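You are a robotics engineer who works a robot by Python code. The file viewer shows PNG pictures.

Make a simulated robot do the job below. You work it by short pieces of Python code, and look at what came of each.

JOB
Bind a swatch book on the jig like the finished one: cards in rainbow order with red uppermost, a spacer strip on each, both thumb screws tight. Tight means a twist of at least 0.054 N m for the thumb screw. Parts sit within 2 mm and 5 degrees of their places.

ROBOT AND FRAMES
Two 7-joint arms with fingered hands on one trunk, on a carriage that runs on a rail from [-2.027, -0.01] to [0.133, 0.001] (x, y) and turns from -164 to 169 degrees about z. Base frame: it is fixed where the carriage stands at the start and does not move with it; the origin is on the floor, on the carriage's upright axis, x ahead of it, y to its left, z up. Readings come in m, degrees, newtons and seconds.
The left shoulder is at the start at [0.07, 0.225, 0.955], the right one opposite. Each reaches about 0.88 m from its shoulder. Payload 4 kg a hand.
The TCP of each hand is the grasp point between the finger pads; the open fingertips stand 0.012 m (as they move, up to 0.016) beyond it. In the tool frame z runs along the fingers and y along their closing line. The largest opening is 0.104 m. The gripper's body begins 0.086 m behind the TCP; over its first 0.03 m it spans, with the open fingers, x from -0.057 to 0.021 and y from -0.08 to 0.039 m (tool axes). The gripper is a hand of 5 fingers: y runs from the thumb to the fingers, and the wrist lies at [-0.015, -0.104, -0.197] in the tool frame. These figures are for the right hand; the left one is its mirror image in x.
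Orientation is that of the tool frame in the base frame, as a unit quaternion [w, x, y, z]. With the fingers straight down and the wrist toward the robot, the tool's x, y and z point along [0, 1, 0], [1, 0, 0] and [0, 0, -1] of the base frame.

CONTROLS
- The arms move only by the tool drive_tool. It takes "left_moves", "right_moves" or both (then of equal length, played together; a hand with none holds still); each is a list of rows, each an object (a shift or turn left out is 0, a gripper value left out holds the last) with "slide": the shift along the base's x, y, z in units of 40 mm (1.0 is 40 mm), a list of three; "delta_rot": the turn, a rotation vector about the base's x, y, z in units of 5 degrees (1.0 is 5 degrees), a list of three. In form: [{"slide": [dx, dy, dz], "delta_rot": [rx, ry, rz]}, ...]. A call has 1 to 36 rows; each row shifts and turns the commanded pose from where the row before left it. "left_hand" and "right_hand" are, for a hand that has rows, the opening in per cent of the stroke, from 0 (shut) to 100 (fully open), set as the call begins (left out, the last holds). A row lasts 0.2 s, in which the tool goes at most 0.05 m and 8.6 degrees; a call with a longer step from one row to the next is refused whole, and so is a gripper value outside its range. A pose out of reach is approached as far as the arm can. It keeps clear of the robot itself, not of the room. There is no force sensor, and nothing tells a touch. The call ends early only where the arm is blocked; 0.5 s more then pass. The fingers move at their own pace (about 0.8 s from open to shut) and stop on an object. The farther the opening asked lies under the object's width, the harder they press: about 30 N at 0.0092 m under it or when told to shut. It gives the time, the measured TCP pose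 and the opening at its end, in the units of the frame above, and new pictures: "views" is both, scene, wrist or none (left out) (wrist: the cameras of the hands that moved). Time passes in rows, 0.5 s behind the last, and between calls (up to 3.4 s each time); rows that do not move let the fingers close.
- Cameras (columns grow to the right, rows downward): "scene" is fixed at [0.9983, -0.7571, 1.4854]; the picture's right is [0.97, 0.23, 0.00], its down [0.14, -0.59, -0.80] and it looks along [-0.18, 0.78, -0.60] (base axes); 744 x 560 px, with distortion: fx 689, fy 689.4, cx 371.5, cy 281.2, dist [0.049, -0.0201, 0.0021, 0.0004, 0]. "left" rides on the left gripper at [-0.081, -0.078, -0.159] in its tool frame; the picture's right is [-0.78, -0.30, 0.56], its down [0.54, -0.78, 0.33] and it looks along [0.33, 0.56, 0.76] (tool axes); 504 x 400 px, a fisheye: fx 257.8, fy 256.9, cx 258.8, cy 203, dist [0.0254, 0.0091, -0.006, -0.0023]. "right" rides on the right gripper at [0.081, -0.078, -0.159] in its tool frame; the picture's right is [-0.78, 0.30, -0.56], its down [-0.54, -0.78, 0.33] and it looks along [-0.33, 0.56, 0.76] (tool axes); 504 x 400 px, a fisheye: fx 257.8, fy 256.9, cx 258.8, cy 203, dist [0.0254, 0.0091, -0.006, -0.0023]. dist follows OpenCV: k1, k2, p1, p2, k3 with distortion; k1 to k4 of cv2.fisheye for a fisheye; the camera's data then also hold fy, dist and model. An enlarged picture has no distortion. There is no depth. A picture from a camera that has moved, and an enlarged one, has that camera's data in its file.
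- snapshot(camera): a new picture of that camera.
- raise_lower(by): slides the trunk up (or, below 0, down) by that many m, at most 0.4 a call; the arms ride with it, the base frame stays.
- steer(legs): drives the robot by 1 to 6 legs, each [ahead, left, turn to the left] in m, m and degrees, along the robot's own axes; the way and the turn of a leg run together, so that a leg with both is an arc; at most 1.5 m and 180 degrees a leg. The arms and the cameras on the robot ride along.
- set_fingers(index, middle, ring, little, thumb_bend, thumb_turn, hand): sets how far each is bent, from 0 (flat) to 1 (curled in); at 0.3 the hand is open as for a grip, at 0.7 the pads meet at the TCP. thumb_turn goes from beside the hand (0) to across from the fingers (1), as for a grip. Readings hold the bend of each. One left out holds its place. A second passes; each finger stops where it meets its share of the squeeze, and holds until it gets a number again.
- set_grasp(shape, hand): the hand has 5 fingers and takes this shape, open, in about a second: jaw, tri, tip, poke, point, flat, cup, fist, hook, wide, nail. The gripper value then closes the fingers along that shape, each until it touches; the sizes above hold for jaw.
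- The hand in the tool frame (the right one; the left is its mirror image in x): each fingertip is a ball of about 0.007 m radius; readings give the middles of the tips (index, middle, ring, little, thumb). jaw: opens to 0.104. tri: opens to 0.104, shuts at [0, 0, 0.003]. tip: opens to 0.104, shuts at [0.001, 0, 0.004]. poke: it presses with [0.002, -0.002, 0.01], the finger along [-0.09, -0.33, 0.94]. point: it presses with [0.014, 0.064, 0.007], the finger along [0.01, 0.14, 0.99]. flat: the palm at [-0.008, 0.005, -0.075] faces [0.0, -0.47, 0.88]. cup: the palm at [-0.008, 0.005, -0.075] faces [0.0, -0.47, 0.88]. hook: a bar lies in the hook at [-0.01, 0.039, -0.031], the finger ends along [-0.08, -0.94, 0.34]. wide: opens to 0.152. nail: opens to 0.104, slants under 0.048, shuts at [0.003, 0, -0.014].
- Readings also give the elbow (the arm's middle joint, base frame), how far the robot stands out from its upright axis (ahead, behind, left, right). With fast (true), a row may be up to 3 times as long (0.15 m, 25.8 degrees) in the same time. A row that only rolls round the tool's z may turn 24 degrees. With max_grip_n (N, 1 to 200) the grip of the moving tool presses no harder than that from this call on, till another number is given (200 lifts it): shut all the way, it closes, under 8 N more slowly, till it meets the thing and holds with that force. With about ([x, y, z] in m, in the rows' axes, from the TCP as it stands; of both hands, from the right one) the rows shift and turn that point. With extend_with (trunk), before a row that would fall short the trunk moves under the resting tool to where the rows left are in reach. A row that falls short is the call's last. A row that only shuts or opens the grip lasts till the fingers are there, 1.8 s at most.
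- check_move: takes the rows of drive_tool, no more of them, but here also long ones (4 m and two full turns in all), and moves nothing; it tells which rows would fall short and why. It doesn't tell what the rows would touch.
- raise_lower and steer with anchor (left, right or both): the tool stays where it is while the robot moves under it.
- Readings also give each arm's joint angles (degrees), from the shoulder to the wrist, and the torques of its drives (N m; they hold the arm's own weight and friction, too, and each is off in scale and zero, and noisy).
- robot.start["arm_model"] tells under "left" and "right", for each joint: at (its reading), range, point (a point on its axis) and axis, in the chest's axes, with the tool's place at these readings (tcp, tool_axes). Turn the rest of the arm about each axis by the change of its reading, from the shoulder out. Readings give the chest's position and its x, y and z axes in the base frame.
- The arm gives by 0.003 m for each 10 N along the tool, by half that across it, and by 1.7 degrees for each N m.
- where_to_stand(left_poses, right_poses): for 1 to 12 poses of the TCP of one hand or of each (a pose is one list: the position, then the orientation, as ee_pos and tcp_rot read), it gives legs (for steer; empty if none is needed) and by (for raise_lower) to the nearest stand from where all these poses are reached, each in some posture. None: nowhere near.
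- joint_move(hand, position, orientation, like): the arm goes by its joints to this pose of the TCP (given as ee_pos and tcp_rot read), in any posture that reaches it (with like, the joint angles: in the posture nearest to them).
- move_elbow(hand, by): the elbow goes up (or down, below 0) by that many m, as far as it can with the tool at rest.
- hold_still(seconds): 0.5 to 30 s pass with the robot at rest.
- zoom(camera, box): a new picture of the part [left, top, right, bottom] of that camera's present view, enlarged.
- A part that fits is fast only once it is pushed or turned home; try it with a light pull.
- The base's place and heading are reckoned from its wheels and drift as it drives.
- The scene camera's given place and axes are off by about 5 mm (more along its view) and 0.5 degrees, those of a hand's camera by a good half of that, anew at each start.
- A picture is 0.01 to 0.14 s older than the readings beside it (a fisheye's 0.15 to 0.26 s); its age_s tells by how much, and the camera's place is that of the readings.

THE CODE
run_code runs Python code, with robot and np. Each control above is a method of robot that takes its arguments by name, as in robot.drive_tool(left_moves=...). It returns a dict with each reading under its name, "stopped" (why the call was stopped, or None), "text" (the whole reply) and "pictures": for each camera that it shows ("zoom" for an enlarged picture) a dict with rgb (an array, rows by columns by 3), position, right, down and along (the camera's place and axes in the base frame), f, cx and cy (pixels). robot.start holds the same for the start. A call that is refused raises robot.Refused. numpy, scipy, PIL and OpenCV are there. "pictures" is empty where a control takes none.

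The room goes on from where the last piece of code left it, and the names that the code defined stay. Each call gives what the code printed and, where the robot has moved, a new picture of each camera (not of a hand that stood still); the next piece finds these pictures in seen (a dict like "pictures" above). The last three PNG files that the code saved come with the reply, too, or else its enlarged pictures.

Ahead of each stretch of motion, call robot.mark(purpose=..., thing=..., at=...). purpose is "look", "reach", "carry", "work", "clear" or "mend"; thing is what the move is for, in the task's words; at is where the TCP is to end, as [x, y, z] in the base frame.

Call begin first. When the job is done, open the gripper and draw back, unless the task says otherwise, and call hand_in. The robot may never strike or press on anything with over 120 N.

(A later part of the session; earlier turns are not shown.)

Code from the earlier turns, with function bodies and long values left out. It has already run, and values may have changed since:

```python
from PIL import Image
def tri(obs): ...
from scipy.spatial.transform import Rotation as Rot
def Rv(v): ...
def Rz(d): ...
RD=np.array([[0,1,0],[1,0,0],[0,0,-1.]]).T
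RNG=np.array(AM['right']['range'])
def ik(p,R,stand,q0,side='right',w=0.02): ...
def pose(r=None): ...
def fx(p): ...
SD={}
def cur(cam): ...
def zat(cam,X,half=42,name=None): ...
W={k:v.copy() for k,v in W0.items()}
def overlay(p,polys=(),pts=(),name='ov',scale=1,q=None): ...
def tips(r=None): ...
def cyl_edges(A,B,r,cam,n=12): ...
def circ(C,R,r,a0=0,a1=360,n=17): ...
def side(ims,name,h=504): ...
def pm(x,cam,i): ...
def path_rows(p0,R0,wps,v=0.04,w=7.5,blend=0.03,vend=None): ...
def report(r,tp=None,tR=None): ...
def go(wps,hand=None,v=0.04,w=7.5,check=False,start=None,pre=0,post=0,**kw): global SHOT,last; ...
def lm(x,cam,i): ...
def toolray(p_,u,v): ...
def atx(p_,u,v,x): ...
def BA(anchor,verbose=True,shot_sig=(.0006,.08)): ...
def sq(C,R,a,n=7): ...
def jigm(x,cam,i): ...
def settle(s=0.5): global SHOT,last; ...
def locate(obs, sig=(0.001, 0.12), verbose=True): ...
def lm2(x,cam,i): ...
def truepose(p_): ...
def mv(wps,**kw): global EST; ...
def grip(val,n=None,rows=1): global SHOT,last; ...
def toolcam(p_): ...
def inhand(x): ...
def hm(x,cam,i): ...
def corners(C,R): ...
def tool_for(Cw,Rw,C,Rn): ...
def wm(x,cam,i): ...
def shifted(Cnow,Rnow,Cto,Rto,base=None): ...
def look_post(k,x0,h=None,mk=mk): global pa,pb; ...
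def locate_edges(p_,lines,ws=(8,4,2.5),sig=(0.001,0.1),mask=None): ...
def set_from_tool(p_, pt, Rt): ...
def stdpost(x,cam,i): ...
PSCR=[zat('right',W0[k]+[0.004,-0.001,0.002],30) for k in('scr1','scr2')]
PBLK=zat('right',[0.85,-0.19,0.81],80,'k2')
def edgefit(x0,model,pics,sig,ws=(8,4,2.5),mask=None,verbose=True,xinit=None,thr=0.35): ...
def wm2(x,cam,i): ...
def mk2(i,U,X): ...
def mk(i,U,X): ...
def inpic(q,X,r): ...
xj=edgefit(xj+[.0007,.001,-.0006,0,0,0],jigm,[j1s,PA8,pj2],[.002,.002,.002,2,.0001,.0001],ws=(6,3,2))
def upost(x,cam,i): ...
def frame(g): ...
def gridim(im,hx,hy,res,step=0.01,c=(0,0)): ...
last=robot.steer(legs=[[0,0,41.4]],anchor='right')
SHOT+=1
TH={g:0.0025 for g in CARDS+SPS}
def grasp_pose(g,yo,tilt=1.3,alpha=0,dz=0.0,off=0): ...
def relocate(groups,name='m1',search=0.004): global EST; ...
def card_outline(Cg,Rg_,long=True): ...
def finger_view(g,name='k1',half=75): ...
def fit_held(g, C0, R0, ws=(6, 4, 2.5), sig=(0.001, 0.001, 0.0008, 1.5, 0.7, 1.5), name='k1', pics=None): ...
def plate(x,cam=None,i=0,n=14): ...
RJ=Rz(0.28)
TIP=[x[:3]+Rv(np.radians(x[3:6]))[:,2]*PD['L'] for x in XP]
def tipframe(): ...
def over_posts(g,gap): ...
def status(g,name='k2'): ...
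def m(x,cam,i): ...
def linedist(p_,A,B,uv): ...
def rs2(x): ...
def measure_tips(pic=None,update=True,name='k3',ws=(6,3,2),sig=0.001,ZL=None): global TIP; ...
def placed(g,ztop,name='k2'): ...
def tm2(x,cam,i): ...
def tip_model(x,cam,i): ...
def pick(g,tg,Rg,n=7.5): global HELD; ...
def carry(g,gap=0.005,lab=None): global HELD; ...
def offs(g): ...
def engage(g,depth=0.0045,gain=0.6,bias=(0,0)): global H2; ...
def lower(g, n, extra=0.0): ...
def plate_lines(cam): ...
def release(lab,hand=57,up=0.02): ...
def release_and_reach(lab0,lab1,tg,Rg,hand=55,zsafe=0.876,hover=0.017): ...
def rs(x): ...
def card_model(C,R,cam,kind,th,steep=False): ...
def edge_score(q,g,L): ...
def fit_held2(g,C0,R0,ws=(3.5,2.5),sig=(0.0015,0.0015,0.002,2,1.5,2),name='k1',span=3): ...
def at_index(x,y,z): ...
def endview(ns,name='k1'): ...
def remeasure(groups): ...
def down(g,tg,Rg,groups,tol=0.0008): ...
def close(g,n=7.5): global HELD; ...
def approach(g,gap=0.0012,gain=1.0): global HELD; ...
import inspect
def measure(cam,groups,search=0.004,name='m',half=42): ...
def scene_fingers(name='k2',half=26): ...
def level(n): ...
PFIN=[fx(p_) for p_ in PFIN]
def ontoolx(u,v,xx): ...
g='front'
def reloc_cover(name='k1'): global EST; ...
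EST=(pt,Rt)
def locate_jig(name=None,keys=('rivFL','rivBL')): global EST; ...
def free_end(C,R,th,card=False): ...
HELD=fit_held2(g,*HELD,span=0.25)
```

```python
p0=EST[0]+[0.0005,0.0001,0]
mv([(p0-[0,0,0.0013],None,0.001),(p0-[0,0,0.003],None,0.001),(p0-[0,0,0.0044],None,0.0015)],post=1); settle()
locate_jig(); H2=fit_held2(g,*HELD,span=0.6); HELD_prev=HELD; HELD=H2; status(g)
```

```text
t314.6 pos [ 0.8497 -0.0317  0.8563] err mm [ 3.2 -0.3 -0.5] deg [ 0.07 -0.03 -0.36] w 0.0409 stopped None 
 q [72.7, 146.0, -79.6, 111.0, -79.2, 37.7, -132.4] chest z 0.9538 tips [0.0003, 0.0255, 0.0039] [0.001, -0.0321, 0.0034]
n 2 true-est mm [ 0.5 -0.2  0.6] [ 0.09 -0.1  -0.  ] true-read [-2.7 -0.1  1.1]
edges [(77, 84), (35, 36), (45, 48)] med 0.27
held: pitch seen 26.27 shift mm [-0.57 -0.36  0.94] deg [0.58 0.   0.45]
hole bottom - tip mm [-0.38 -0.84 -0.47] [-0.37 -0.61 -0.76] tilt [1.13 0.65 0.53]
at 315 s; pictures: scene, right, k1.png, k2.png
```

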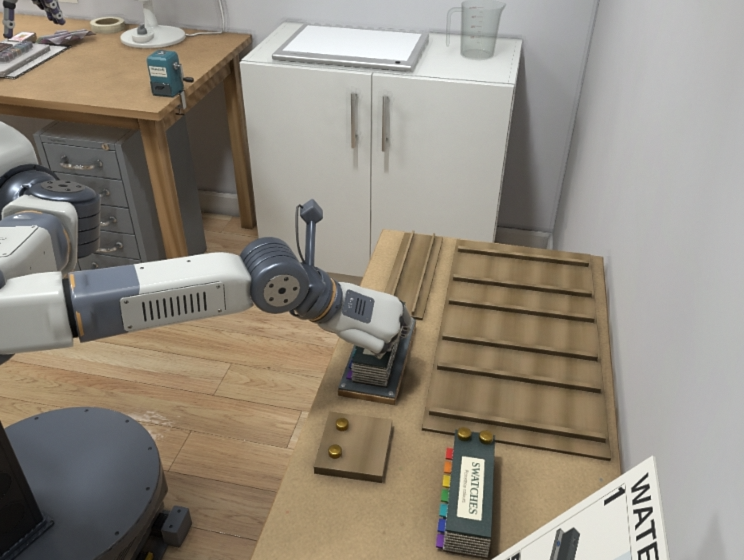

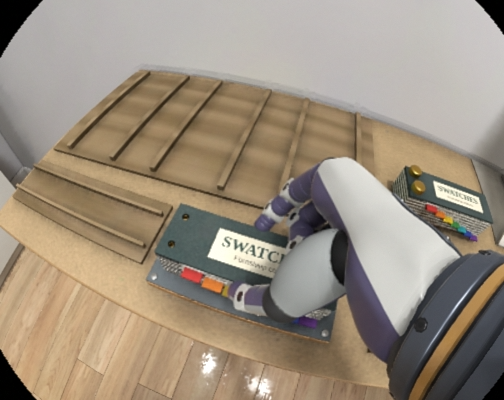

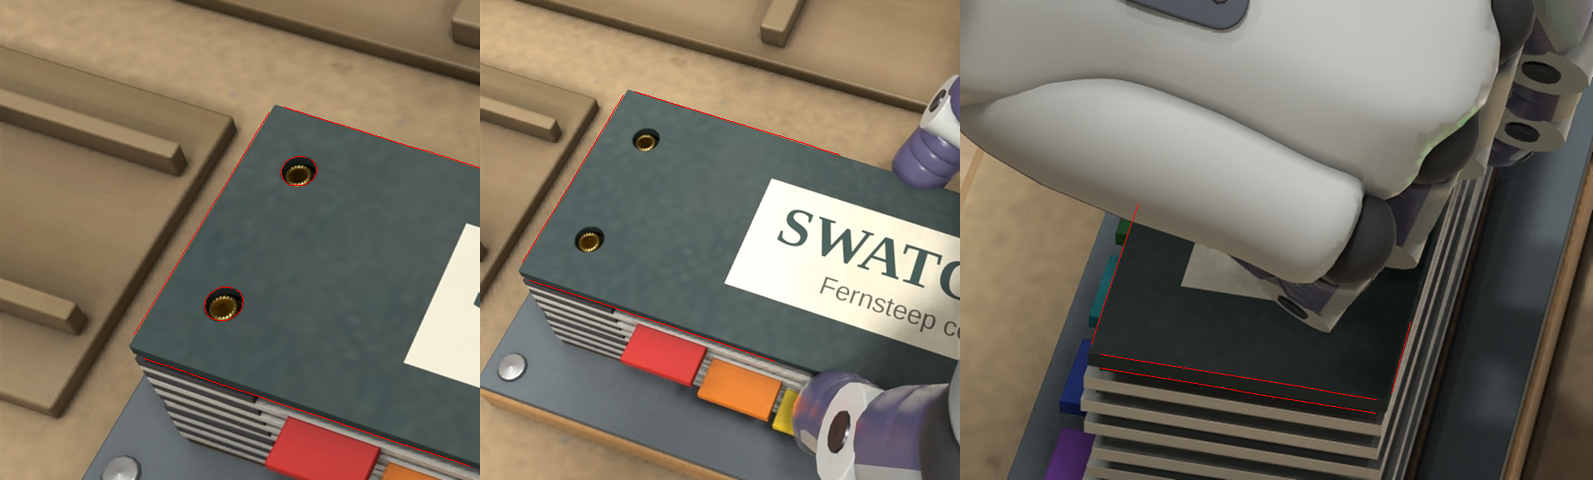

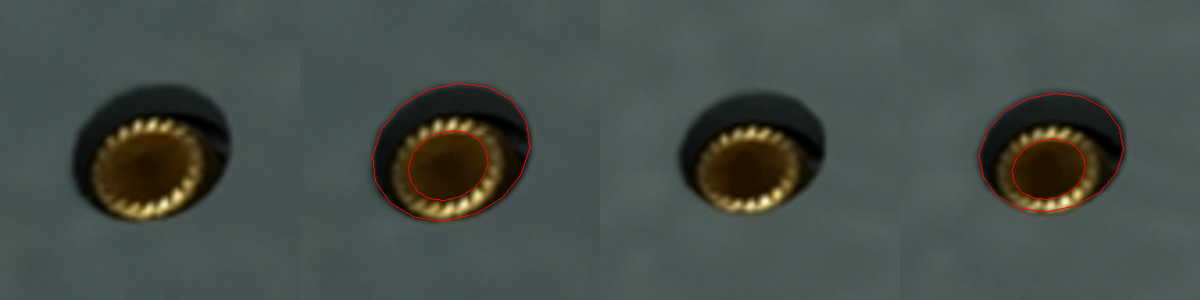

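```python
C=EST[0]+EST[1]@HELD[0]; R=EST[1]@HELD[1]
p1=zat('right',C+R@[-0.022,-0.005,-0.004],24); p2=zat('scene',C+R@[0,-0.13,-0.004],18)
side([Image.fromarray(p1['rgb']),Image.fromarray(p2['rgb'])],'k3',h=560)
TH['front']=0.0024
H3=fit_held2(g,*HELD,span=1.2,sig=(0.003,0.003,0.004,2,1.5,2)); HELD=H3; status(g)
```

```text
edges [(74, 84), (36, 36), (47, 48)] med 0.69
held: pitch seen 26.1 shift mm [-0.37 -0.38  0.83] deg [ 1.52 -0.01 -0.04]
hole bottom - tip mm [-0.74 -1.18  0.95] [-0.73 -0.98  0.66] tilt [2.65 0.66 0.48]
at 315 s; pictures: k3.png, k1.png, k2.png
```

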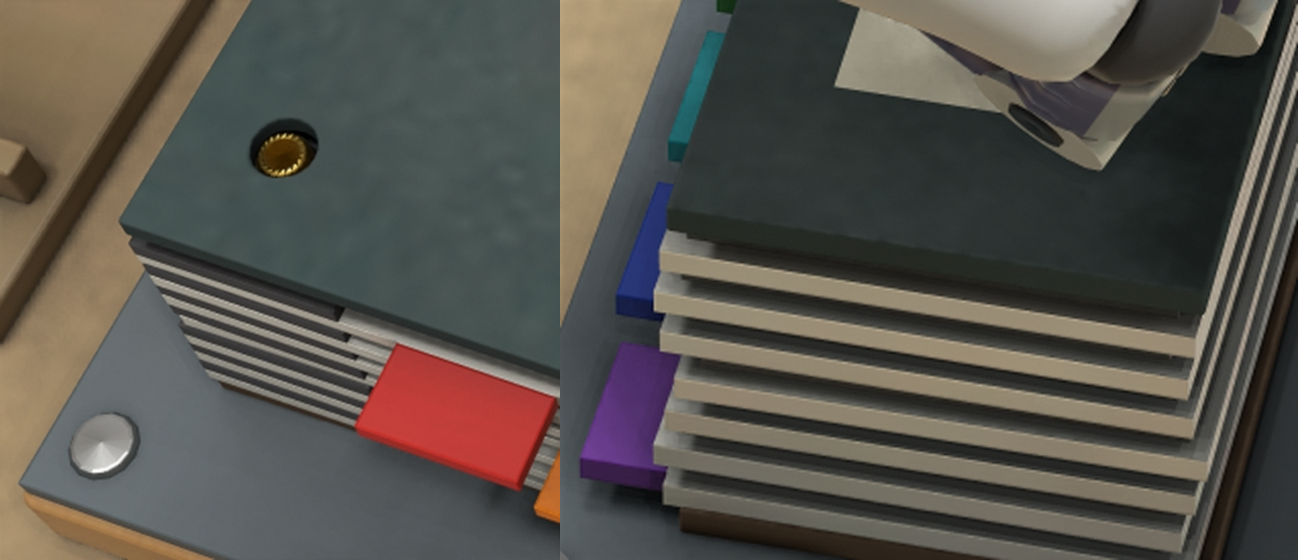

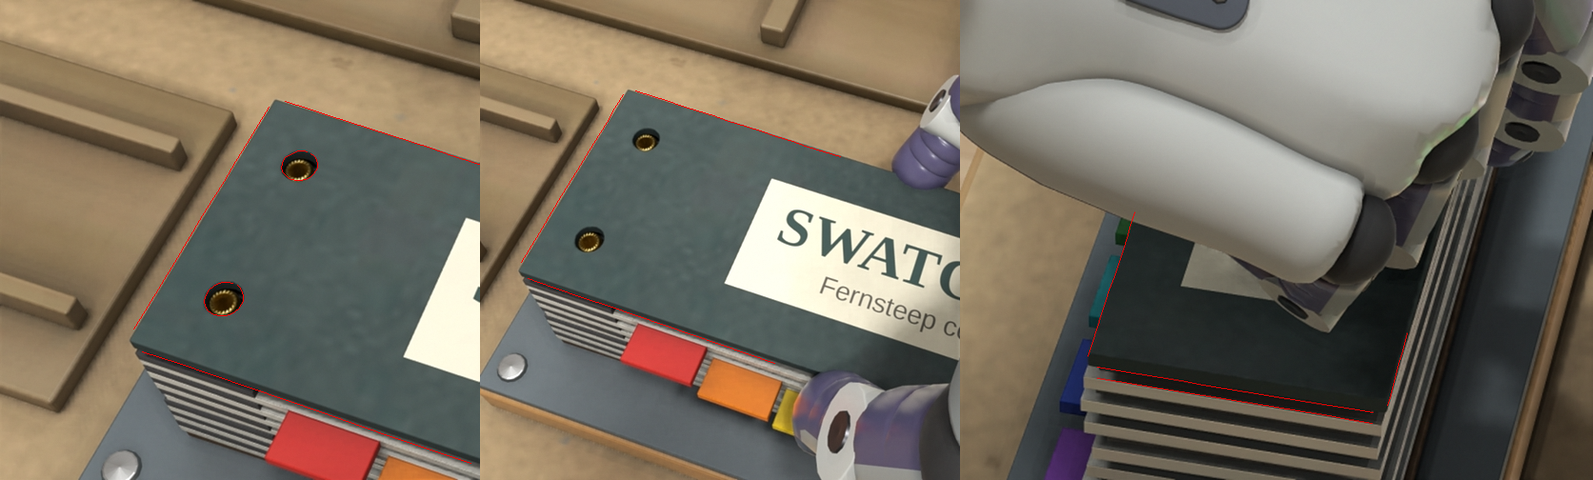

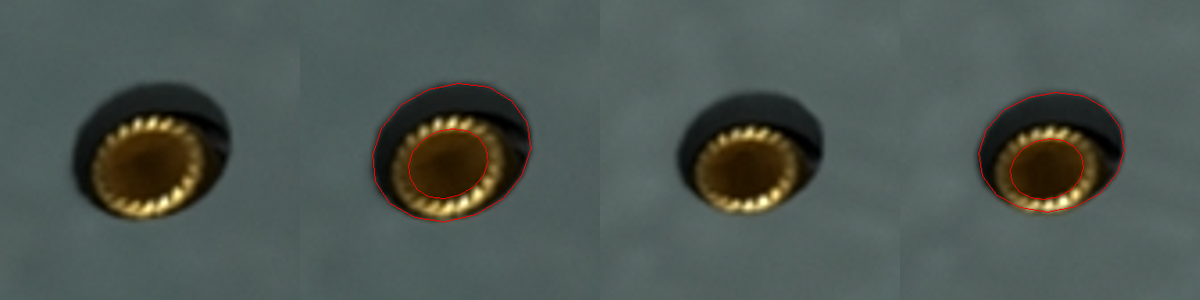

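```python
TH['front']=0.003
ps=zat('scene',np.array([0.8315,-0.199,0.818]),24,name='k1')
PS0=fx(ps)
print(type(PSCR),type(PBLK))
for nm,P in(('PSCR',PSCR),('PBLK',PBLK)):
    P=P if isinstance(P,(list,tuple)) else [P]
    for p_ in P: print(nm,p_.get('cam'),p_['rgb'].shape,np.round(p_['position'],3),p_.get('stand'),p_.get('shot'))
P=(list(PSCR) if isinstance(PSCR,(list,tuple)) else [PSCR])+(list(PBLK) if isinstance(PBLK,(list,tuple)) else [PBLK])
side([Image.fromarray(p_['rgb']) for p_ in P],'k2',h=504)
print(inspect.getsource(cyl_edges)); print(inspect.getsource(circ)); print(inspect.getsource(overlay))
```

```text
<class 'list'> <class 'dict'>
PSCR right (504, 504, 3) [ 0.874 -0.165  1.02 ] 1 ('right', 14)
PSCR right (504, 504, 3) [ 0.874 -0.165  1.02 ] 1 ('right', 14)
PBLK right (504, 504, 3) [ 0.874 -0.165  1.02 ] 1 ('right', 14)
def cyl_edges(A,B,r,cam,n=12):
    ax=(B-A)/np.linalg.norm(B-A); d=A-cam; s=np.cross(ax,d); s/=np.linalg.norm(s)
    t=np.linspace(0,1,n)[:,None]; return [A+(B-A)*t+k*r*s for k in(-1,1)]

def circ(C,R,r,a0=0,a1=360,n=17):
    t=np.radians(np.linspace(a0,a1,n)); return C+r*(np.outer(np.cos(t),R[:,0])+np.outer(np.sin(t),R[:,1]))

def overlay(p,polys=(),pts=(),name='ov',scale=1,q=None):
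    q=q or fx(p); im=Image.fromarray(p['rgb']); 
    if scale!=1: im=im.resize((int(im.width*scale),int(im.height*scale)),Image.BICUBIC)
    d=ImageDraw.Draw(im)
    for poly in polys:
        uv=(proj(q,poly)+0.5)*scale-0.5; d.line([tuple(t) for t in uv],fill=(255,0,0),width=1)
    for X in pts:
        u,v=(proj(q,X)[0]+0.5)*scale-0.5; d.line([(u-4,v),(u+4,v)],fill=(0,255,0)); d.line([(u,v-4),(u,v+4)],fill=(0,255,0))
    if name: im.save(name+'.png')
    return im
at 315 s; pictures: k1.png, k2.png
```

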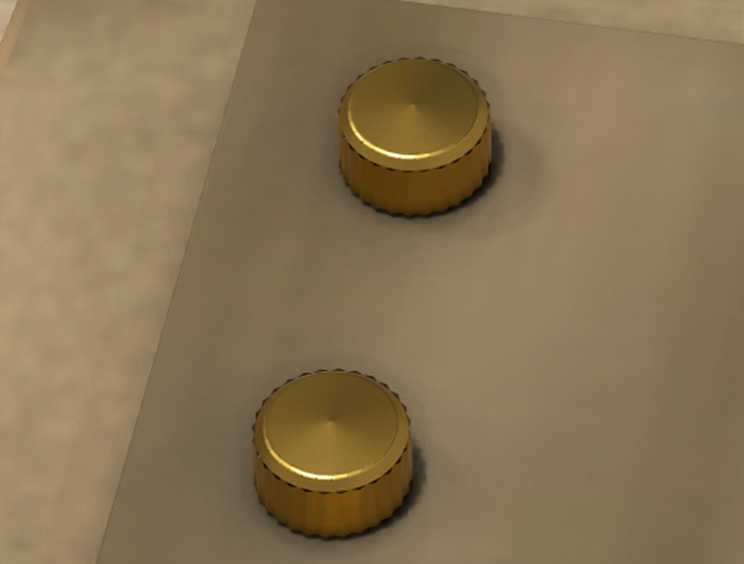

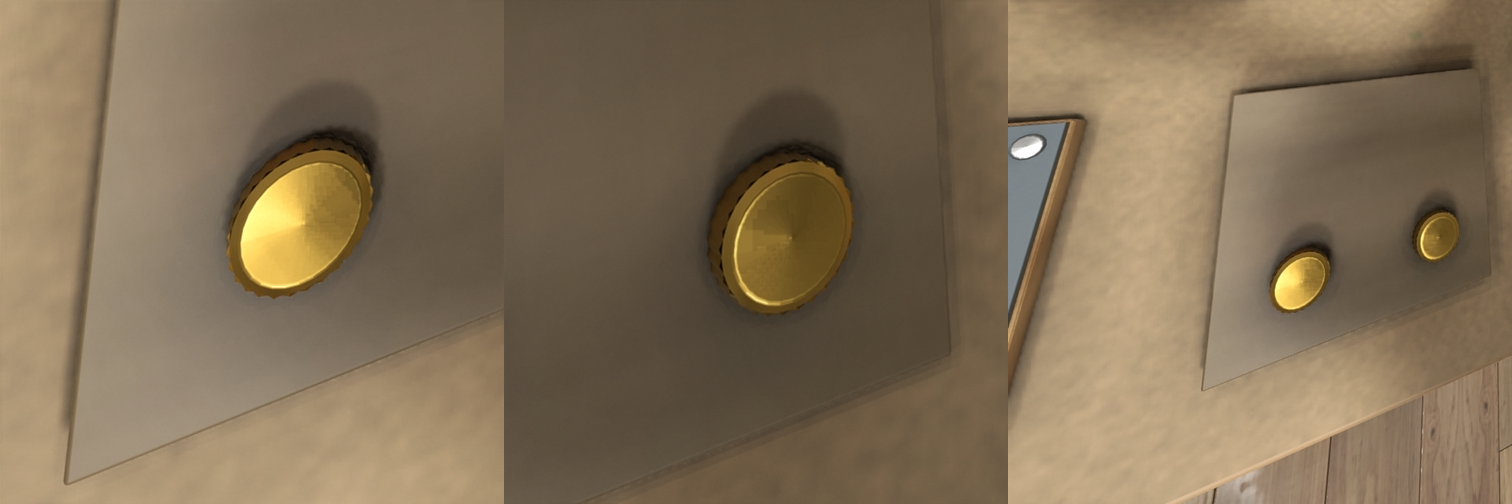

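```python
qa=[fx(p_) for p_ in PSCR]
X1=tri([(PS0,413,104),(qa[0],301,224)]); X2=tri([(PS0,331,423),(qa[1],286,238)]); print(X1,X2)
```

```text
(array([ 0.8305, -0.1784,  0.8241]), [0.0003, 0.0003]) (array([ 0.8333, -0.2222,  0.8237]), [0.0002, 0.0002])
at 315 s; pictures: none, as the robot has not moved
```

```python
def screw_lines(T,R,cam,dims,side_=True,bottom=True):
    rt,rb,hc,h=dims; l=R.T@(cam-T); a=np.degrees(np.arctan2(l[1],l[0]))
    L=[circ(T,R,rt,a+70,a+290,20),circ(T-R[:,2]*hc,R,rb,a-85,a+85,20),circ(T-R[:,2]*hc,R,rb,a+100,a+260,20),circ(T,R,rt,a-60,a+60,12)]
    if bottom: L+=[circ(T-R[:,2]*h,R,rb,a-80,a+80,20)]
    if side_: L+=cyl_edges(T-R[:,2]*(hc+.001),T-R[:,2]*(h-.001),rb,cam,5)
    return L
PS0n={k:v for k,v in PS0.items() if k!='cam'}
I3=np.eye(3)
def m(x,cam,i): return screw_lines(np.r_[x[0:2],0.8239],I3,cam,x[4:8])+screw_lines(np.r_[x[2:4],0.8239],I3,cam,x[4:8])
x=edgefit([0.8305,-0.1784,0.8333,-0.2222,0.0067,0.008,0.001,0.008],m,[PS0n],[.001]*4+[.0005,.0005,.0005,.001],ws=(6,4,2.5),thr=0.2); print(x.round(5))
DIM=x[4:8]; W['scr1']=np.r_[x[0:2],0.8239]; W['scr2']=np.r_[x[2:4],0.8239]
overlay(PS0n,m(x,PS0n['position'],0),name='k1',q=PS0n,scale=1.5)
PF=[{k:v for k,v in p_.items() if k!='cam'} for p_ in PFIN]
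sc=744/ (560*744/564)
a=tri([(PF[0],326*504/560,333*504/560),(PF[1],(884-560)*564/560,125*564/560)]); b=tri([(PF[0],330*504/560,152*504/560),(PF[1],(1118-560)*564/560,159*564/560)]); print(a,b)
def m(x,cam,i): return screw_lines(x[0:3],I3,cam,x[6:10])+screw_lines(x[3:6],I3,cam,x[6:10])
x=edgefit(np.r_[a[0],b[0],DIM],m,PF,[.001]*6+[.0005,.0005,.0005,.001],ws=(6,4,2.5),thr=0.2); print(x.round(5))
side([overlay(p_,m(x,p_['position'],0),name=None,q=p_) for p_ in PF],'k2',h=560)
print('cover corners',tri([(PF[0],245*504/560,384*504/560),(PF[1],(790-560)*564/560,103*564/560)]),tri([(PF[0],262*504/560,67*504/560),(PF[1],(1211-560)*564/560,161*564/560)]))
```

```text
edges [(195, 204)] med 0.42
[ 0.8302 -0.1784  0.8331 -0.2221  0.007   0.0081  0.0012  0.0088]
(array([ 0.9836, -0.183 ,  0.852 ]), [0.0003, 0.0003]) (array([ 1.0099, -0.1817,  0.8519]), [0.0001, 0.0001])
edges [(178, 204), (187, 204)] med 0.56
[ 0.984  -0.1835  0.8522  1.0101 -0.1822  0.8522  0.0072  0.0081  0.0008  0.0087]
cover corners (array([ 0.9727, -0.1746,  0.8436]), [0.0002, 0.0002]) (array([ 1.0203, -0.1719,  0.8434]), [0.0001, 0.0001])
at 315 s; pictures: k1.png, k2.png
```

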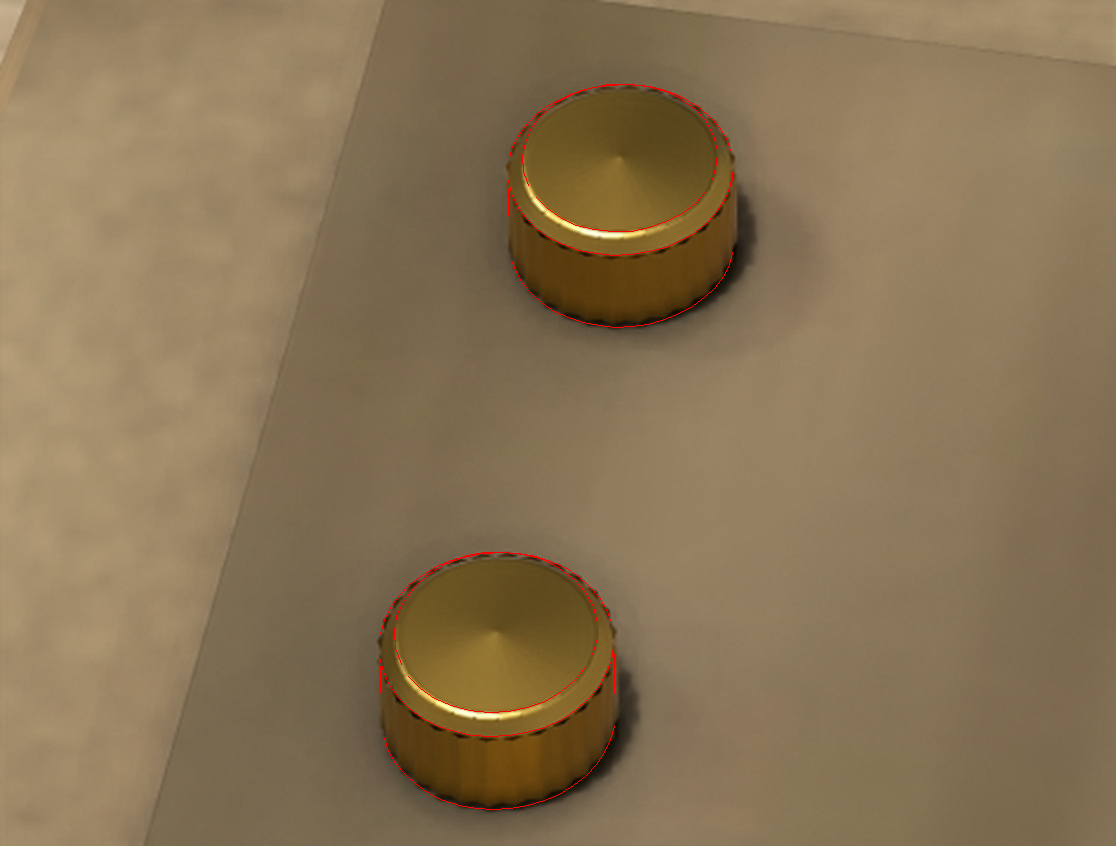

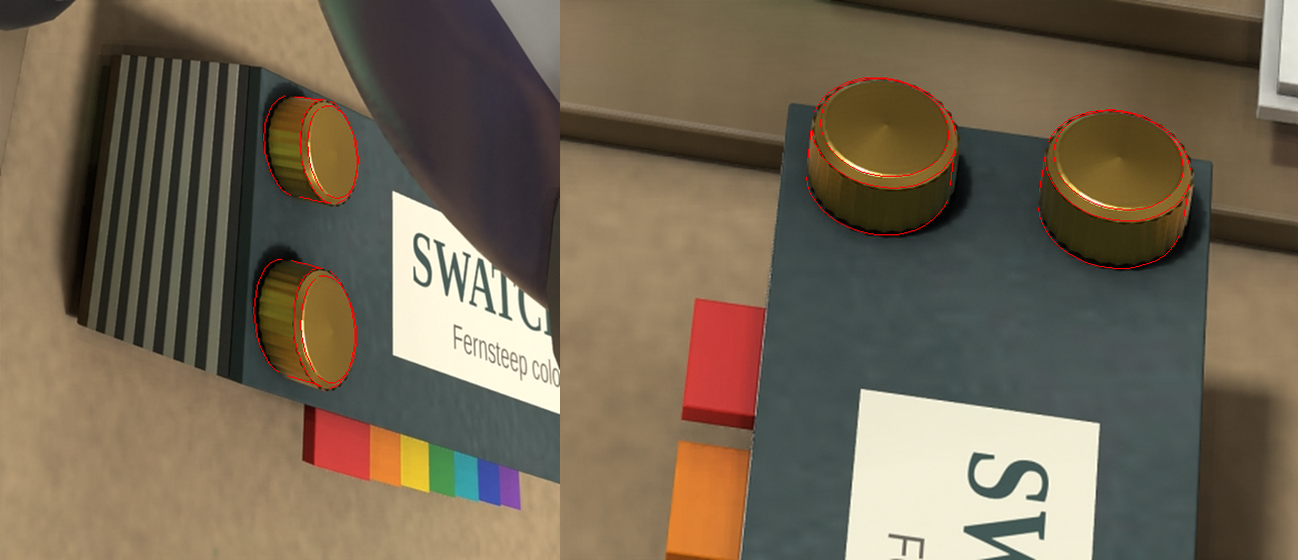

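```python
DIM=np.array([0.0070,0.0081,0.0011,0.0087])
def scan(head,h,P,yaws,q0):
    out=[]; q=np.array(q0,float)
    for y in yaws:
        q,e,el=ik(P,Rz(y)@RD,(0.1284,head,h),q); out.append((y,q.copy(),e,el))
    return out
PB=np.r_[TIP[1][:2],0.868]
for head,h in((28,0.955),(28,1.08),(10,0.955),(10,1.08),(45,1.08)):
    print('heading',head,'h',h)
    for y,q,e,el in scan(head,h,PB,[50,30,0,-45,-90,-135,-180,-225,-260],[60,90,-60,80,-110,70,-160]):
        print('  ',y,q.round(0),round(e,1),el.round(2))
```

```text
heading 28 h 0.955
   50 [ 102.   55.  -89.   82.  -90.   64. -172.] 5.6 [ 0.6 -0.3  1. ]
   30 [ 106.   54.  -94.   86. -101.   67. -147.] 0.0 [ 0.6  -0.3   1.01]
   0 [ 110.   48. -101.   87. -111.   80. -112.] 0.0 [ 0.61 -0.27  1.04]
   -45 [ 117.   31. -118.   73. -100.   97.  -73.] 0.0 [ 0.61 -0.18  1.08]
   -90 [ 112.   14. -128.   39.  -80.  113.  -50.] 0.0 [ 0.61 -0.08  1.07]
   -135 [ 112.   11. -147.   28.  -45.  115.  -16.] 31.6 [ 0.6  -0.07  1.06]
   -180 [ 109.   16. -147.   21.  -21.  115.   28.] 36.1 [ 0.61 -0.09  1.05]
   -225 [ 103.   18. -142.    7.   -7.  112.   68.] 5.7 [ 0.62 -0.1   1.01]
   -260 [100.  19. -52.   2. -93. 106.  98.] 29.5 [ 0.62 -0.1   1.02]
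heading 28 h 1.08
   50 [  98.   56. -104.   84.  -90.   46. -172.] 1.3 [ 0.6  -0.31  1.1 ]
   30 [  94.   55.  -98.   89. -111.   55. -140.] 0.0 [ 0.61 -0.3   1.09]
   0 [  95.   49. -100.   90. -123.   72. -104.] 0.0 [ 0.62 -0.27  1.1 ]
   -45 [ 102.   34. -114.   76. -110.   92.  -65.] 0.0 [ 0.63 -0.18  1.14]
   -90 [ 100.   18. -122.   45.  -86.  106.  -42.] 0.0 [ 0.62 -0.09  1.13]
   -135 [  94.    7. -147.   11.  -46.  115.  -20.] 16.6 [ 0.61 -0.03  1.09]
   -180 [  92.   12. -145.    7.  -23.  115.   22.] 25.1 [ 0.62 -0.06  1.08]
   -225 [ 89.  19. -89.   5. -58. 107.  64.] 0.0 [ 0.63 -0.09  1.07]
   -260 [ 87.  19. -49.   2. -93.  98.  91.] 34.9 [ 0.63 -0.1   1.08]
heading 10 h 0.955
   50 [ 101.   26.  -90.   67.  -90.   59. -172.] 21.2 [ 0.56 -0.29  1.01]
   30 [ 103.   24.  -93.   65.  -95.   62. -155.] 0.0 [ 0.56 -0.27  1.02]
   0 [ 107.   18. -100.   66. -106.   73. -119.] 0.0 [ 0.56 -0.24  1.05]
   -45 [ 108.    1. -109.   44. -101.   93.  -86.] 0.0 [ 0.55 -0.14  1.05]
   -90 [ 102.  -17. -126.    7.  -84.  108.  -66.] 28.6 [ 0.53 -0.04  1.01]
   -135 [ 103.  -13. -137.    7.  -54.  115.  -23.] 68.4 [ 0.54 -0.06  1.02]
   -180 [ 103.   -6. -134.    7.  -29.  112.   25.] 76.7 [ 0.55 -0.1   1.02]
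   -225 [ 102.   -1. -138.    7.   -7.  101.   68.] 47.9 [ 0.56 -0.13  1.01]
   -260 [ 102.    0. -139.    7.   -3.   90.   97.] 10.9 [ 0.56 -0.14  1.01]
heading 10 h 1.08
   50 [  94.   26. -101.   68.  -90.   45. -172.] 15.8 [ 0.57 -0.29  1.1 ]
   30 [  94.   25. -100.   69. -102.   50. -149.] 0.0 [ 0.57 -0.28  1.1 ]
   0 [  95.   19. -102.   70. -116.   66. -111.] 0.0 [ 0.57 -0.25  1.11]
   -45 [  96.    3. -108.   49. -110.   88.  -78.] 0.0 [ 0.57 -0.15  1.11]
   -90 [  91.  -17. -119.    7.  -93.  101.  -61.] 23.0 [ 0.53 -0.04  1.07]
   -135 [  93.  -13. -132.    7.  -61.  107.  -20.] 61.2 [ 0.54 -0.06  1.08]
   -180 [  93.   -6. -124.    7.  -42.  105.   24.] 68.9 [ 0.56 -0.1   1.08]
   -225 [  91.   -1. -123.    7.  -25.   94.   63.] 41.7 [ 0.57 -0.13  1.08]
   -260 [  91.    1. -127.    7.  -16.   83.   92.] 5.4 [ 0.57 -0.14  1.07]
heading 45 h 1.08
   50 [  77.   85.  -78.   97.  -96.   52. -172.] 0.0 [ 0.61 -0.31  1.07]
   30 [  79.   84.  -80.  102. -114.   59. -140.] 0.0 [ 0.61 -0.31  1.07]
   0 [  88.   78.  -90.  104. -127.   77. -104.] 0.0 [ 0.63 -0.28  1.08]
   -45 [ 113.   61. -124.   93. -112.   95.  -60.] 0.0 [ 0.66 -0.2   1.14]
   -90 [ 109.   49. -126.   70.  -89.  107.  -30.] 0.0 [ 0.67 -0.12  1.14]
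   -135 [ 102.   42. -127.   44.  -65.  114.   -4.] 0.0 [ 0.67 -0.08  1.12]
   -180 [  97.   45. -118.   32.  -49.  114.   32.] 0.0 [ 0.68 -0.09  1.1 ]
   -225 [  94.   63. -101.   52.  -48.   93.   78.] 0.0 [ 0.67 -0.19  1.09]
   -260 [ 106.   75. -114.   72.  -49.   66.  112.] 0.0 [ 0.64 -0.26  1.1 ]
at 315 s; pictures: none, as the robot has not moved
```

```python
def margin(q): return np.min(np.minimum(q-RNG[:,0],RNG[:,1]-q))
for head in(50,60,70.6):
  for h in(0.955,1.08,1.18,1.26):
    o=scan(head,h,PB,[40,0,-45,-90,-135,-160,-180,-225,-270],[70,90,-70,90,-110,70,-150])
    s=' '.join('%d:%d%s'%(y,margin(q),'' if e<0.5 else '!') for y,q,e,el in o)
    o2=scan(head,h,np.r_[W['scr2'][:2],0.826],[40,0,-40],[70,120,-70,90,-110,70,-150])
    print(head,h,s,'| scr2',' '.join('%d:%d%s'%(y,margin(q),'' if e<0.5 else '!') for y,q,e,el in o2))
for head,h in((55,1.18),(70.6,1.18)):
    for y,q,e,el in scan(head,h,PB,[40,0,-45,-90,-135,-160,-180,-225,-270],[70,90,-70,90,-110,70,-150]): print('  ',y,q.round(0),round(e,1),el.round(2))
```

```text
50 0.955 40:11 0:18 -45:5 -90:0 -135:0! -160:0! -180:0! -225:10 -270:33 | scr2 40:0! 0:21 -40:23
50 1.08 40:17 0:36 -45:14 -90:6 -135:0 -160:0 -180:2 -225:22 -270:45 | scr2 40:0! 0:23 -40:28
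50 1.18 40:23 0:26 -45:20 -90:14 -135:8 -160:6 -180:9 -225:30 -270:55 | scr2 40:32 0:15 -40:4
50 1.26 40:32 0:20 -45:31 -90:20 -135:13 -160:8 -180:5 -225:0! -270:0! | scr2 40:38 0:5 -40:23
60 0.955 40:8 0:30 -45:22 -90:14 -135:4 -160:0 -180:1 -225:21 -270:21 | scr2 40:0! 0:9 -40:14
60 1.08 40:14 0:31 -45:28 -90:21 -135:16 -160:13 -180:14 -225:32 -270:27 | scr2 40:0! 0:13 -40:18
60 1.18 40:30 0:30 -45:22 -90:10 -135:8 -160:8 -180:11 -225:31 -270:47 | scr2 40:32 0:16 -40:15
60 1.26 40:33 0:19 -45:32 -90:20 -135:15 -160:14 -180:16 -225:36 -270:54 | scr2 40:30 0:12 -40:6
70.6 0.955 40:3 0:21 -45:19 -90:15 -135:9 -160:4 -180:3 -225:20 -270:11 | scr2 40:0! 0:0 -40:2
70.6 1.08 40:6 0:23 -45:26 -90:25 -135:21 -160:16 -180:16 -225:31 -270:23 | scr2 40:17 0:17 -40:13
70.6 1.18 40:27 0:28 -45:39 -90:35 -135:20 -160:15 -180:19 -225:39 -270:33 | scr2 40:19 0:23 -40:27
70.6 1.26 40:32 0:16 -45:40 -90:24 -135:18 -160:17 -180:19 -225:40 -270:44 | scr2 40:19 0:27 -40:21
   40 [  31.  100.  -59.  101. -111.   28. -144.] 0.0 [ 0.62 -0.28  1.22]
   0 [  16.   93.  -39.  107. -135.   61.  -91.] 0.0 [ 0.64 -0.26  1.19]
   -45 [  45.   77.  -56.   97. -133.   98.  -62.] 0.0 [ 0.66 -0.2   1.12]
   -90 [  87.   67. -107.   76. -103.  105.  -26.] 0.0 [ 0.69 -0.13  1.17]
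   -135 [  91.   60. -117.   52.  -73.  106.   -1.] 0.0 [ 0.69 -0.08  1.17]
   -160 [  87.   60. -114.   43.  -61.  107.   15.] 0.0 [ 0.69 -0.08  1.16]
   -180 [  84.   62. -109.   41.  -54.  104.   31.] 0.0 [ 0.69 -0.1   1.16]
   -225 [ 76.  77. -95.  56. -46.  84.  70.] 0.0 [ 0.67 -0.18  1.15]
   -270 [ 47.  92. -69.  80. -48.  48. 112.] 0.0 [ 0.64 -0.26  1.18]
   40 [  32.  119.  -85.  103. -115.    4. -128.] 0.0 [ 0.63 -0.18  1.31]
   0 [  41.  115.  -83.  111. -135.   43.  -77.] 0.0 [ 0.63 -0.19  1.28]
   -45 [  17.  108.  -56.  104. -115.   72.  -48.] 0.0 [ 0.67 -0.13  1.27]
   -90 [-27. 111. -20.  85. -79.  79. -26.] 0.0 [ 0.69 -0.05  1.28]
   -135 [-46. 111.  -8.  63. -49.  89.  -8.] 0.0 [ 0.7  -0.02  1.25]
   -160 [-50. 108.  -6.  54. -35.  93.   5.] 0.0 [ 0.7  -0.03  1.23]
   -180 [-47. 103.  -6.  51. -30.  93.  20.] 0.0 [ 0.7  -0.05  1.22]
   -225 [ -9. 104. -50.  60.  -5.  75.  47.] 0.0 [ 0.69 -0.1   1.25]
   -270 [ 11. 114. -75.  82.  17.  43.  65.] 0.0 [ 0.66 -0.13  1.3 ]
at 315 s; pictures: none, as the robot has not moved
```

```python
for h in(1.06,1.11):
    print(h)
    q=np.array(last['right_joint angles'])
    for P,y in((np.r_[W['scr1'][:2],0.826],20),(np.r_[W['scr1'][:2],0.826],0),(np.r_[W['scr2'][:2],0.826],0),(np.r_[W['scr2'][:2],0.826],-38)):
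        q,e,el=ik(P,Rz(y)@RD,(0.1284,70.6,h),q); print('  scr',y,q.round(0),round(e,1),el.round(2))
    for y,q,e,el in scan(70.6,h,PB,[20,0,-45,-90,-135,-160,-180,-225,-270,-300],[70,130,-70,110,-110,60,-140]): print('  ',y,q.round(0),round(e,1),el.round(2))
```

```text
1.06
  scr 20 [  62.  147. -102.  106.  -79.   22. -172.] 4.8 [ 0.47 -0.31  1.18]
  scr 0 [  38.  143. -101.  111. -122.   10.  -99.] 0.0 [ 0.52 -0.24  1.26]
  scr 0 [  34.  142. -107.  105. -107.    0. -113.] 0.0 [ 0.52 -0.22  1.27]
  scr -38 [  14.  138.  -96.  110. -120.   19.  -53.] 0.0 [ 0.57 -0.14  1.29]
   20 [  57.  128.  -77.  112. -106.   42. -128.] 0.0 [ 0.57 -0.25  1.17]
   0 [  56.  125.  -74.  114. -116.   58. -102.] 0.0 [ 0.59 -0.24  1.16]
   -45 [  19.  121.  -48.  107. -102.   76.  -58.] 0.0 [ 0.63 -0.15  1.22]
   -90 [-10. 124. -31.  88. -71.  86. -33.] 0.0 [ 0.65 -0.06  1.23]
   -135 [-27. 124. -30.  67. -39.  95. -14.] 0.0 [ 0.67 -0.01  1.21]
   -160 [-29. 121. -32.  59. -25. 100.   1.] 0.0 [ 0.68 -0.02  1.2 ]
   -180 [-25. 118. -35.  56. -17. 100.  17.] 0.0 [ 0.68 -0.04  1.19]
   -225 [ -1. 117. -55.  65.  -2.  83.  51.] 0.0 [ 0.66 -0.1   1.2 ]
   -270 [ 11. 128. -71.  85.  15.  52.  74.] 0.0 [ 0.62 -0.13  1.25]
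   -300 [ 19. 133. -74.  99.   9.  26. 102.] 0.0 [ 0.59 -0.16  1.27]
1.11
  scr 20 [  70.  144. -109.  103.  -85.   20. -172.] 0.0 [ 0.48 -0.32  1.2 ]
  scr 0 [  52.  139. -108.  109. -132.   17.  -97.] 0.0 [ 0.52 -0.27  1.26]
  scr 0 [  51.  140. -112.  104. -126.    9. -103.] 0.0 [ 0.52 -0.27  1.26]
  scr -38 [  32.  133. -102.  108. -127.   31.  -56.] 0.0 [ 0.57 -0.21  1.29]
   20 [  51.  125.  -82.  112. -116.   34. -117.] 0.0 [ 0.59 -0.23  1.22]
   0 [  47.  122.  -77.  114. -123.   49.  -91.] 0.0 [ 0.61 -0.22  1.23]
   -45 [  12.  118.  -49.  107. -105.   70.  -52.] 0.0 [ 0.65 -0.13  1.26]
   -90 [-16. 119. -29.  88. -73.  82. -30.] 0.0 [ 0.67 -0.05  1.26]
   -135 [-32. 119. -24.  67. -42.  92. -11.] 0.0 [ 0.68 -0.02  1.23]
   -160 [-34. 115. -24.  58. -29.  96.   3.] 0.0 [ 0.69 -0.02  1.21]
   -180 [-29. 112. -27.  55. -22.  96.  18.] 0.0 [ 0.69 -0.05  1.2 ]
   -225 [ -2. 112. -55.  64.  -4.  79.  50.] 0.0 [ 0.67 -0.1   1.22]
   -270 [ 14. 122. -74.  85.  12.  47.  73.] 0.0 [ 0.63 -0.14  1.27]
   -300 [ 20. 127. -77.  99.  15.  21.  93.] 0.0 [ 0.61 -0.16  1.29]
at 315 s; pictures: none, as the robot has not moved
```

```python
p0=EST[0].copy()
robot.mark(purpose='clear',thing='front cover',at=(p0+[0,0,0.165]).round(4).tolist())
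mv([(p0+[0,0,0.012],None,0.006)],hand=56,pre=1)
last=robot.raise_lower(by=0.155); SHOT+=1; EST=(EST[0]+[0,0,0.155],EST[1]); report(last,*EST)
settle()
placed('front',level(14)+0.003,name='k2'); measure_tips(update=False)
```

```text
t316.9 pos [ 0.8482 -0.0302  0.8694] err mm [ 1.2  1.5 -0. ] deg [ 0.06 -0.26 -0.1 ] w 0.0588 stopped None 
 q [72.2, 146.2, -77.6, 110.6, -77.9, 39.3, -132.7] chest z 0.9538 tips [0.0004, 0.0362, 0.0044] [-0.0002, -0.0382, 0.0028]
t319.4 pos [ 0.8486 -0.031   1.0243] err mm [ 1.6  0.7 -0.1] deg [-0.02 -0.18 -0.08] w 0.0588 stopped None 
 q [72.8, 146.1, -77.6, 110.6, -78.2, 39.7, -132.7] chest z 1.1086 tips [0.0004, 0.0362, 0.0044] [-0.0002, -0.0382, 0.0028]
edges [(45, 45), (33, 34)] med 0.35
placed front shift mm [ 0.3  -0.37 -0.14] yaw 0.4 centre shift [ 0.72 -0.37]
tips vs pockets mm [array([0.22, 0.2 ]), array([0.21, 0.26])] moved [array([-0.07, -0.03]), array([-0.08, -0.  ])]
at 320 s; pictures: scene, right, left, k2.png, k3.png
```

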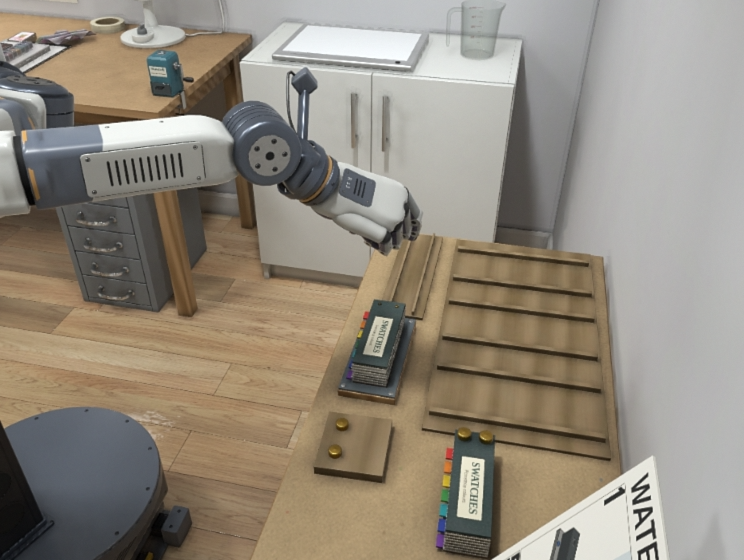

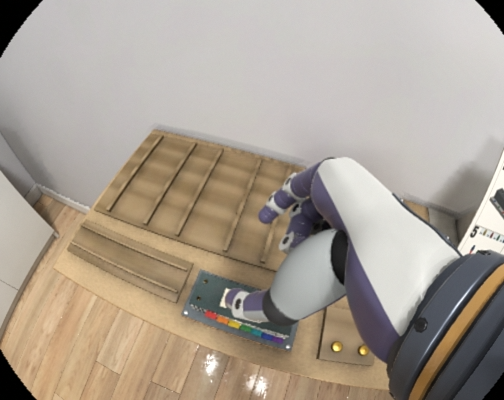

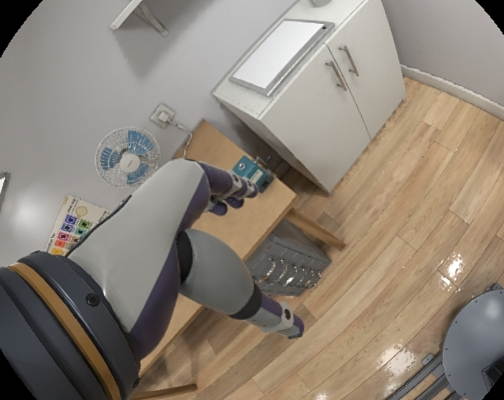

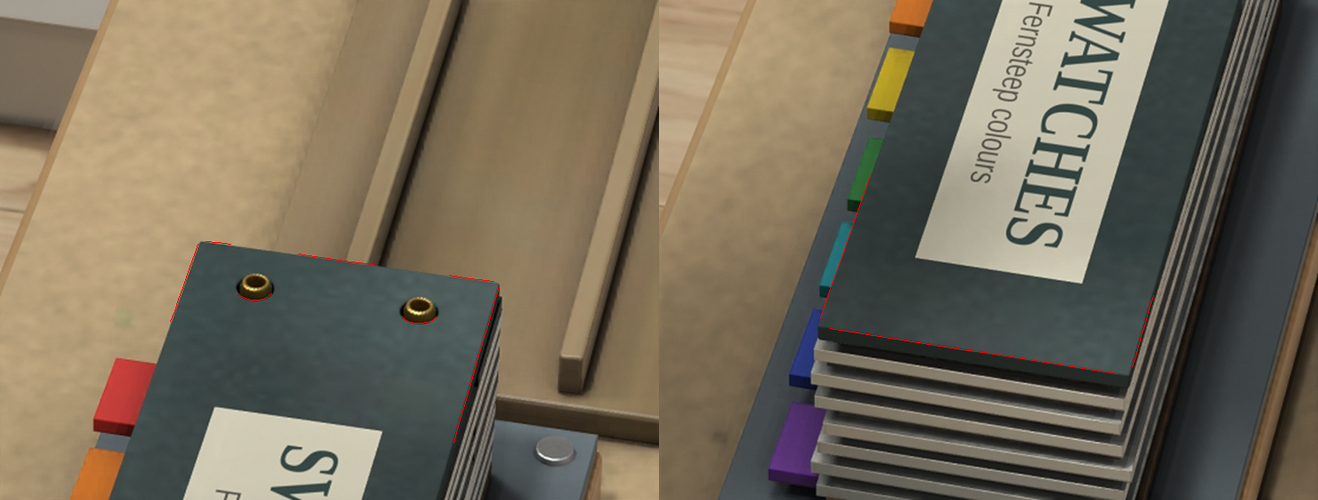

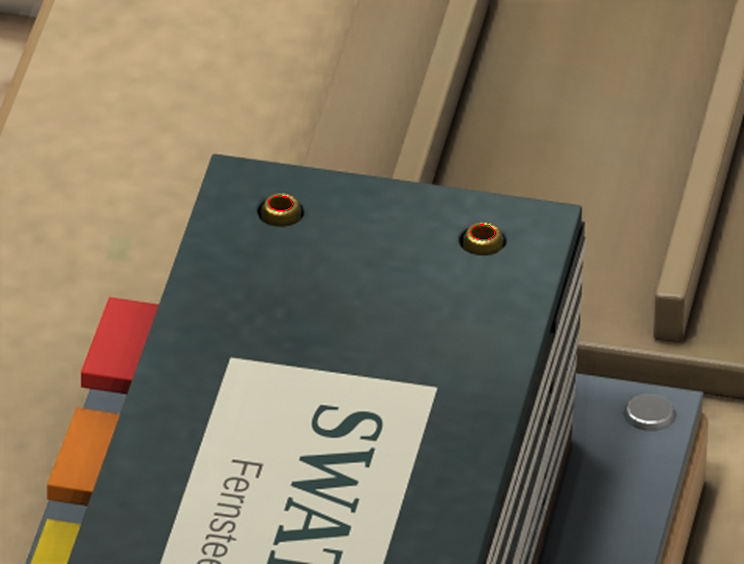

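```python
measure_tips(name=None)
PINS=np.array([0.0008,0.0005,0.0])
def scr_pose(T,yaw,dz=0.0022):
    R=Rz(yaw)@RD; return T+[0,0,dz]-R@PINS,R
def sweep(T,y0,y1,z0,z1,step=7.5,pin=None):
    pin=PINS if pin is None else pin
    n=int(np.ceil(abs(y1-y0)/step)); out=[]
    for t in np.linspace(0,1,n+1)[1:]:
        R=Rz(y0+(y1-y0)*t)@RD; out.append((np.r_[T[:2],z0+(z1-z0)*t]-R@pin,R))
    return out
for y in(0,-20,-38):
    tg,Rg=scr_pose(W['scr1'],y); tb,Rb=scr_pose(np.r_[TIP[1][:2],0.870],20)
    print('yaw',y); mv([(tg+[0,0.01,0.06],Rg),(tg,Rg),(tg+[0,0,0.06],Rg),(tb+[0,0,0.01],Rb)],check=True,v=0.05,w=8.5)
```

```text
tips vs pockets mm [array([0.22, 0.2 ]), array([0.21, 0.26])] moved [array([-0.07, -0.02]), array([-0.08,  0.  ])]
yaw 0
12 right hand would fall short: row 5, 6 (row 5: joint 2, 7 at its end (1 is at the shoulder); short by 0.049 m and 4.0 degrees; another posture of the arm reaches the last pose; with extend_with the robot looks for a place from which the rows are in reach)
right fingertips at the last pose, as now bent (base frame): [[0.893, 0.043, 0.878], [0.858, 0.022, 0.93], [0.861, 0.005, 0.938], [0.864, -0.007, 0.944], [0.823, 0.018, 0.879]]
yaw -20
13 right hand would fall short: row 5, 6 (row 5: joint 2, 5 at its end (1 is at the shoulder); short by 0.023 m and 4.0 degrees; another posture of the arm reaches the last pose; with extend_with the robot looks for a place from which the rows are in reach)
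right fingertips at the last pose, as now bent (base frame): [[0.893, 0.043, 0.878], [0.858, 0.021, 0.93], [0.861, 0.004, 0.938], [0.864, -0.007, 0.944], [0.823, 0.017, 0.879]]
yaw -38
17 every row is in reach
right fingertips at the last pose, as now bent (base frame): [[0.893, 0.043, 0.879], [0.858, 0.022, 0.931], [0.861, 0.004, 0.939], [0.864, -0.007, 0.945], [0.823, 0.018, 0.879]]
at 320 s; pictures: scene, 1638_zoom.png
```

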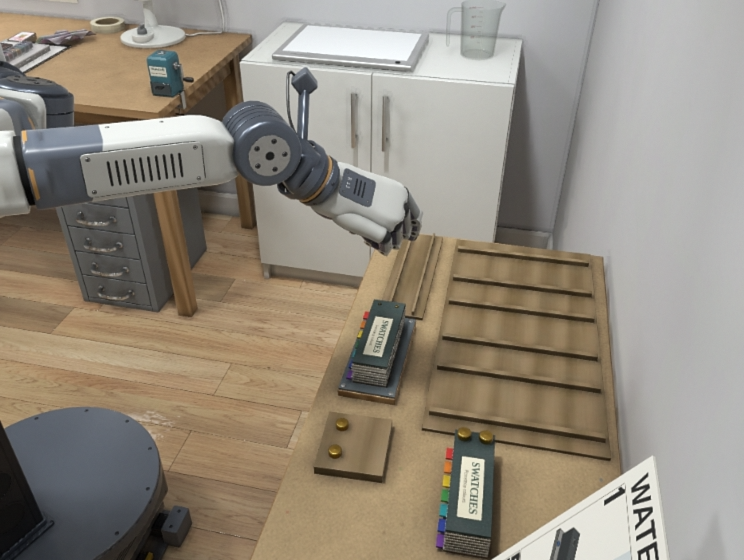

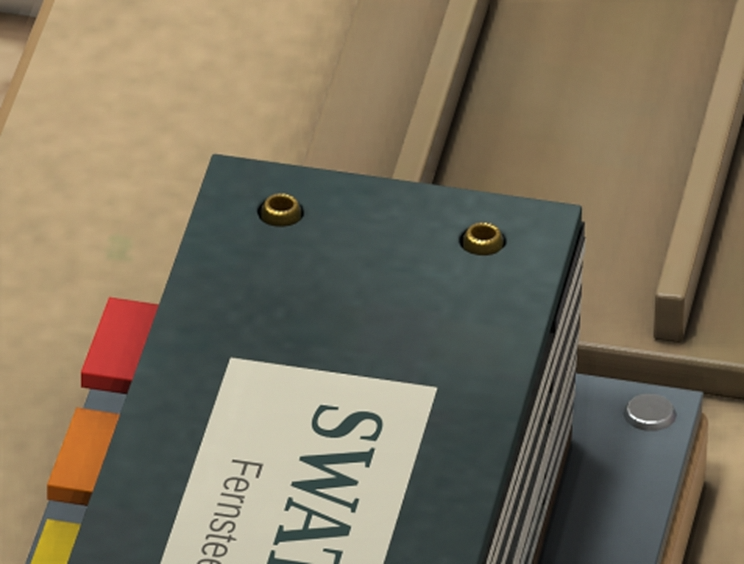

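```python
for k,y in(('scr1',-45),('scr2',-38),('scr2',-50),('scr2',-65)):
    tg,Rg=scr_pose(W[k],y); tb,Rb=scr_pose(np.r_[TIP[1][:2],0.870],0)
    print(k,'yaw',y); mv([(tg+[0,0.01,0.06],Rg),(tg,Rg),(tg+[0,0,0.06],Rg),(tb+[0,0,0.01],Rb)],check=True,v=0.05,w=8.5)
tb,Rb=scr_pose(np.r_[TIP[1][:2],0.870],10)
wp=[(tb,Rb)]+sweep(TIP[1],10,-290,0.872,0.868,step=12)
P_=[EST]+wp; rows=[dict(slide=((P_[i+1][0]-P_[i][0])/0.04).tolist(),delta_rot=(np.degrees(Rot.from_matrix(P_[i+1][1]@P_[i][1].T).as_rotvec())/5).tolist()) for i in range(len(wp))]
print(len(rows),robot.check_move(right_moves=rows)['text'])
```

```text
scr1 yaw -45
16 every row is in reach
right fingertips at the last pose, as now bent (base frame): [[0.895, 0.031, 0.878], [0.855, 0.023, 0.93], [0.852, 0.006, 0.938], [0.851, -0.006, 0.944], [0.821, 0.031, 0.879]]
scr2 yaw -38
15 right hand would fall short: row 7, 8 (row 7: joint 2, 5 at its end (1 is at the shoulder); short by 0.036 m and 4.0 degrees; another posture of the arm reaches the last pose; with extend_with the robot looks for a place from which the rows are in reach)
right fingertips at the last pose, as now bent (base frame): [[0.895, 0.031, 0.878], [0.855, 0.023, 0.93], [0.852, 0.006, 0.938], [0.851, -0.006, 0.944], [0.821, 0.031, 0.879]]
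scr2 yaw -50
17 every row is in reach
right fingertips at the last pose, as now bent (base frame): [[0.895, 0.03, 0.878], [0.855, 0.022, 0.93], [0.852, 0.005, 0.938], [0.851, -0.007, 0.944], [0.821, 0.031, 0.879]]
scr2 yaw -65
20 every row is in reach
right fingertips at the last pose, as now bent (base frame): [[0.895, 0.03, 0.879], [0.855, 0.022, 0.931], [0.852, 0.005, 0.939], [0.851, -0.007, 0.945], [0.821, 0.03, 0.879]]
26 every row is in reach
right fingertips at the last pose, as now bent (base frame): [[0.872, 0.065, 0.863], [0.866, 0.024, 0.915], [0.881, 0.015, 0.923], [0.892, 0.01, 0.929], [0.847, -0.005, 0.864]]
at 320 s; pictures: scene
```

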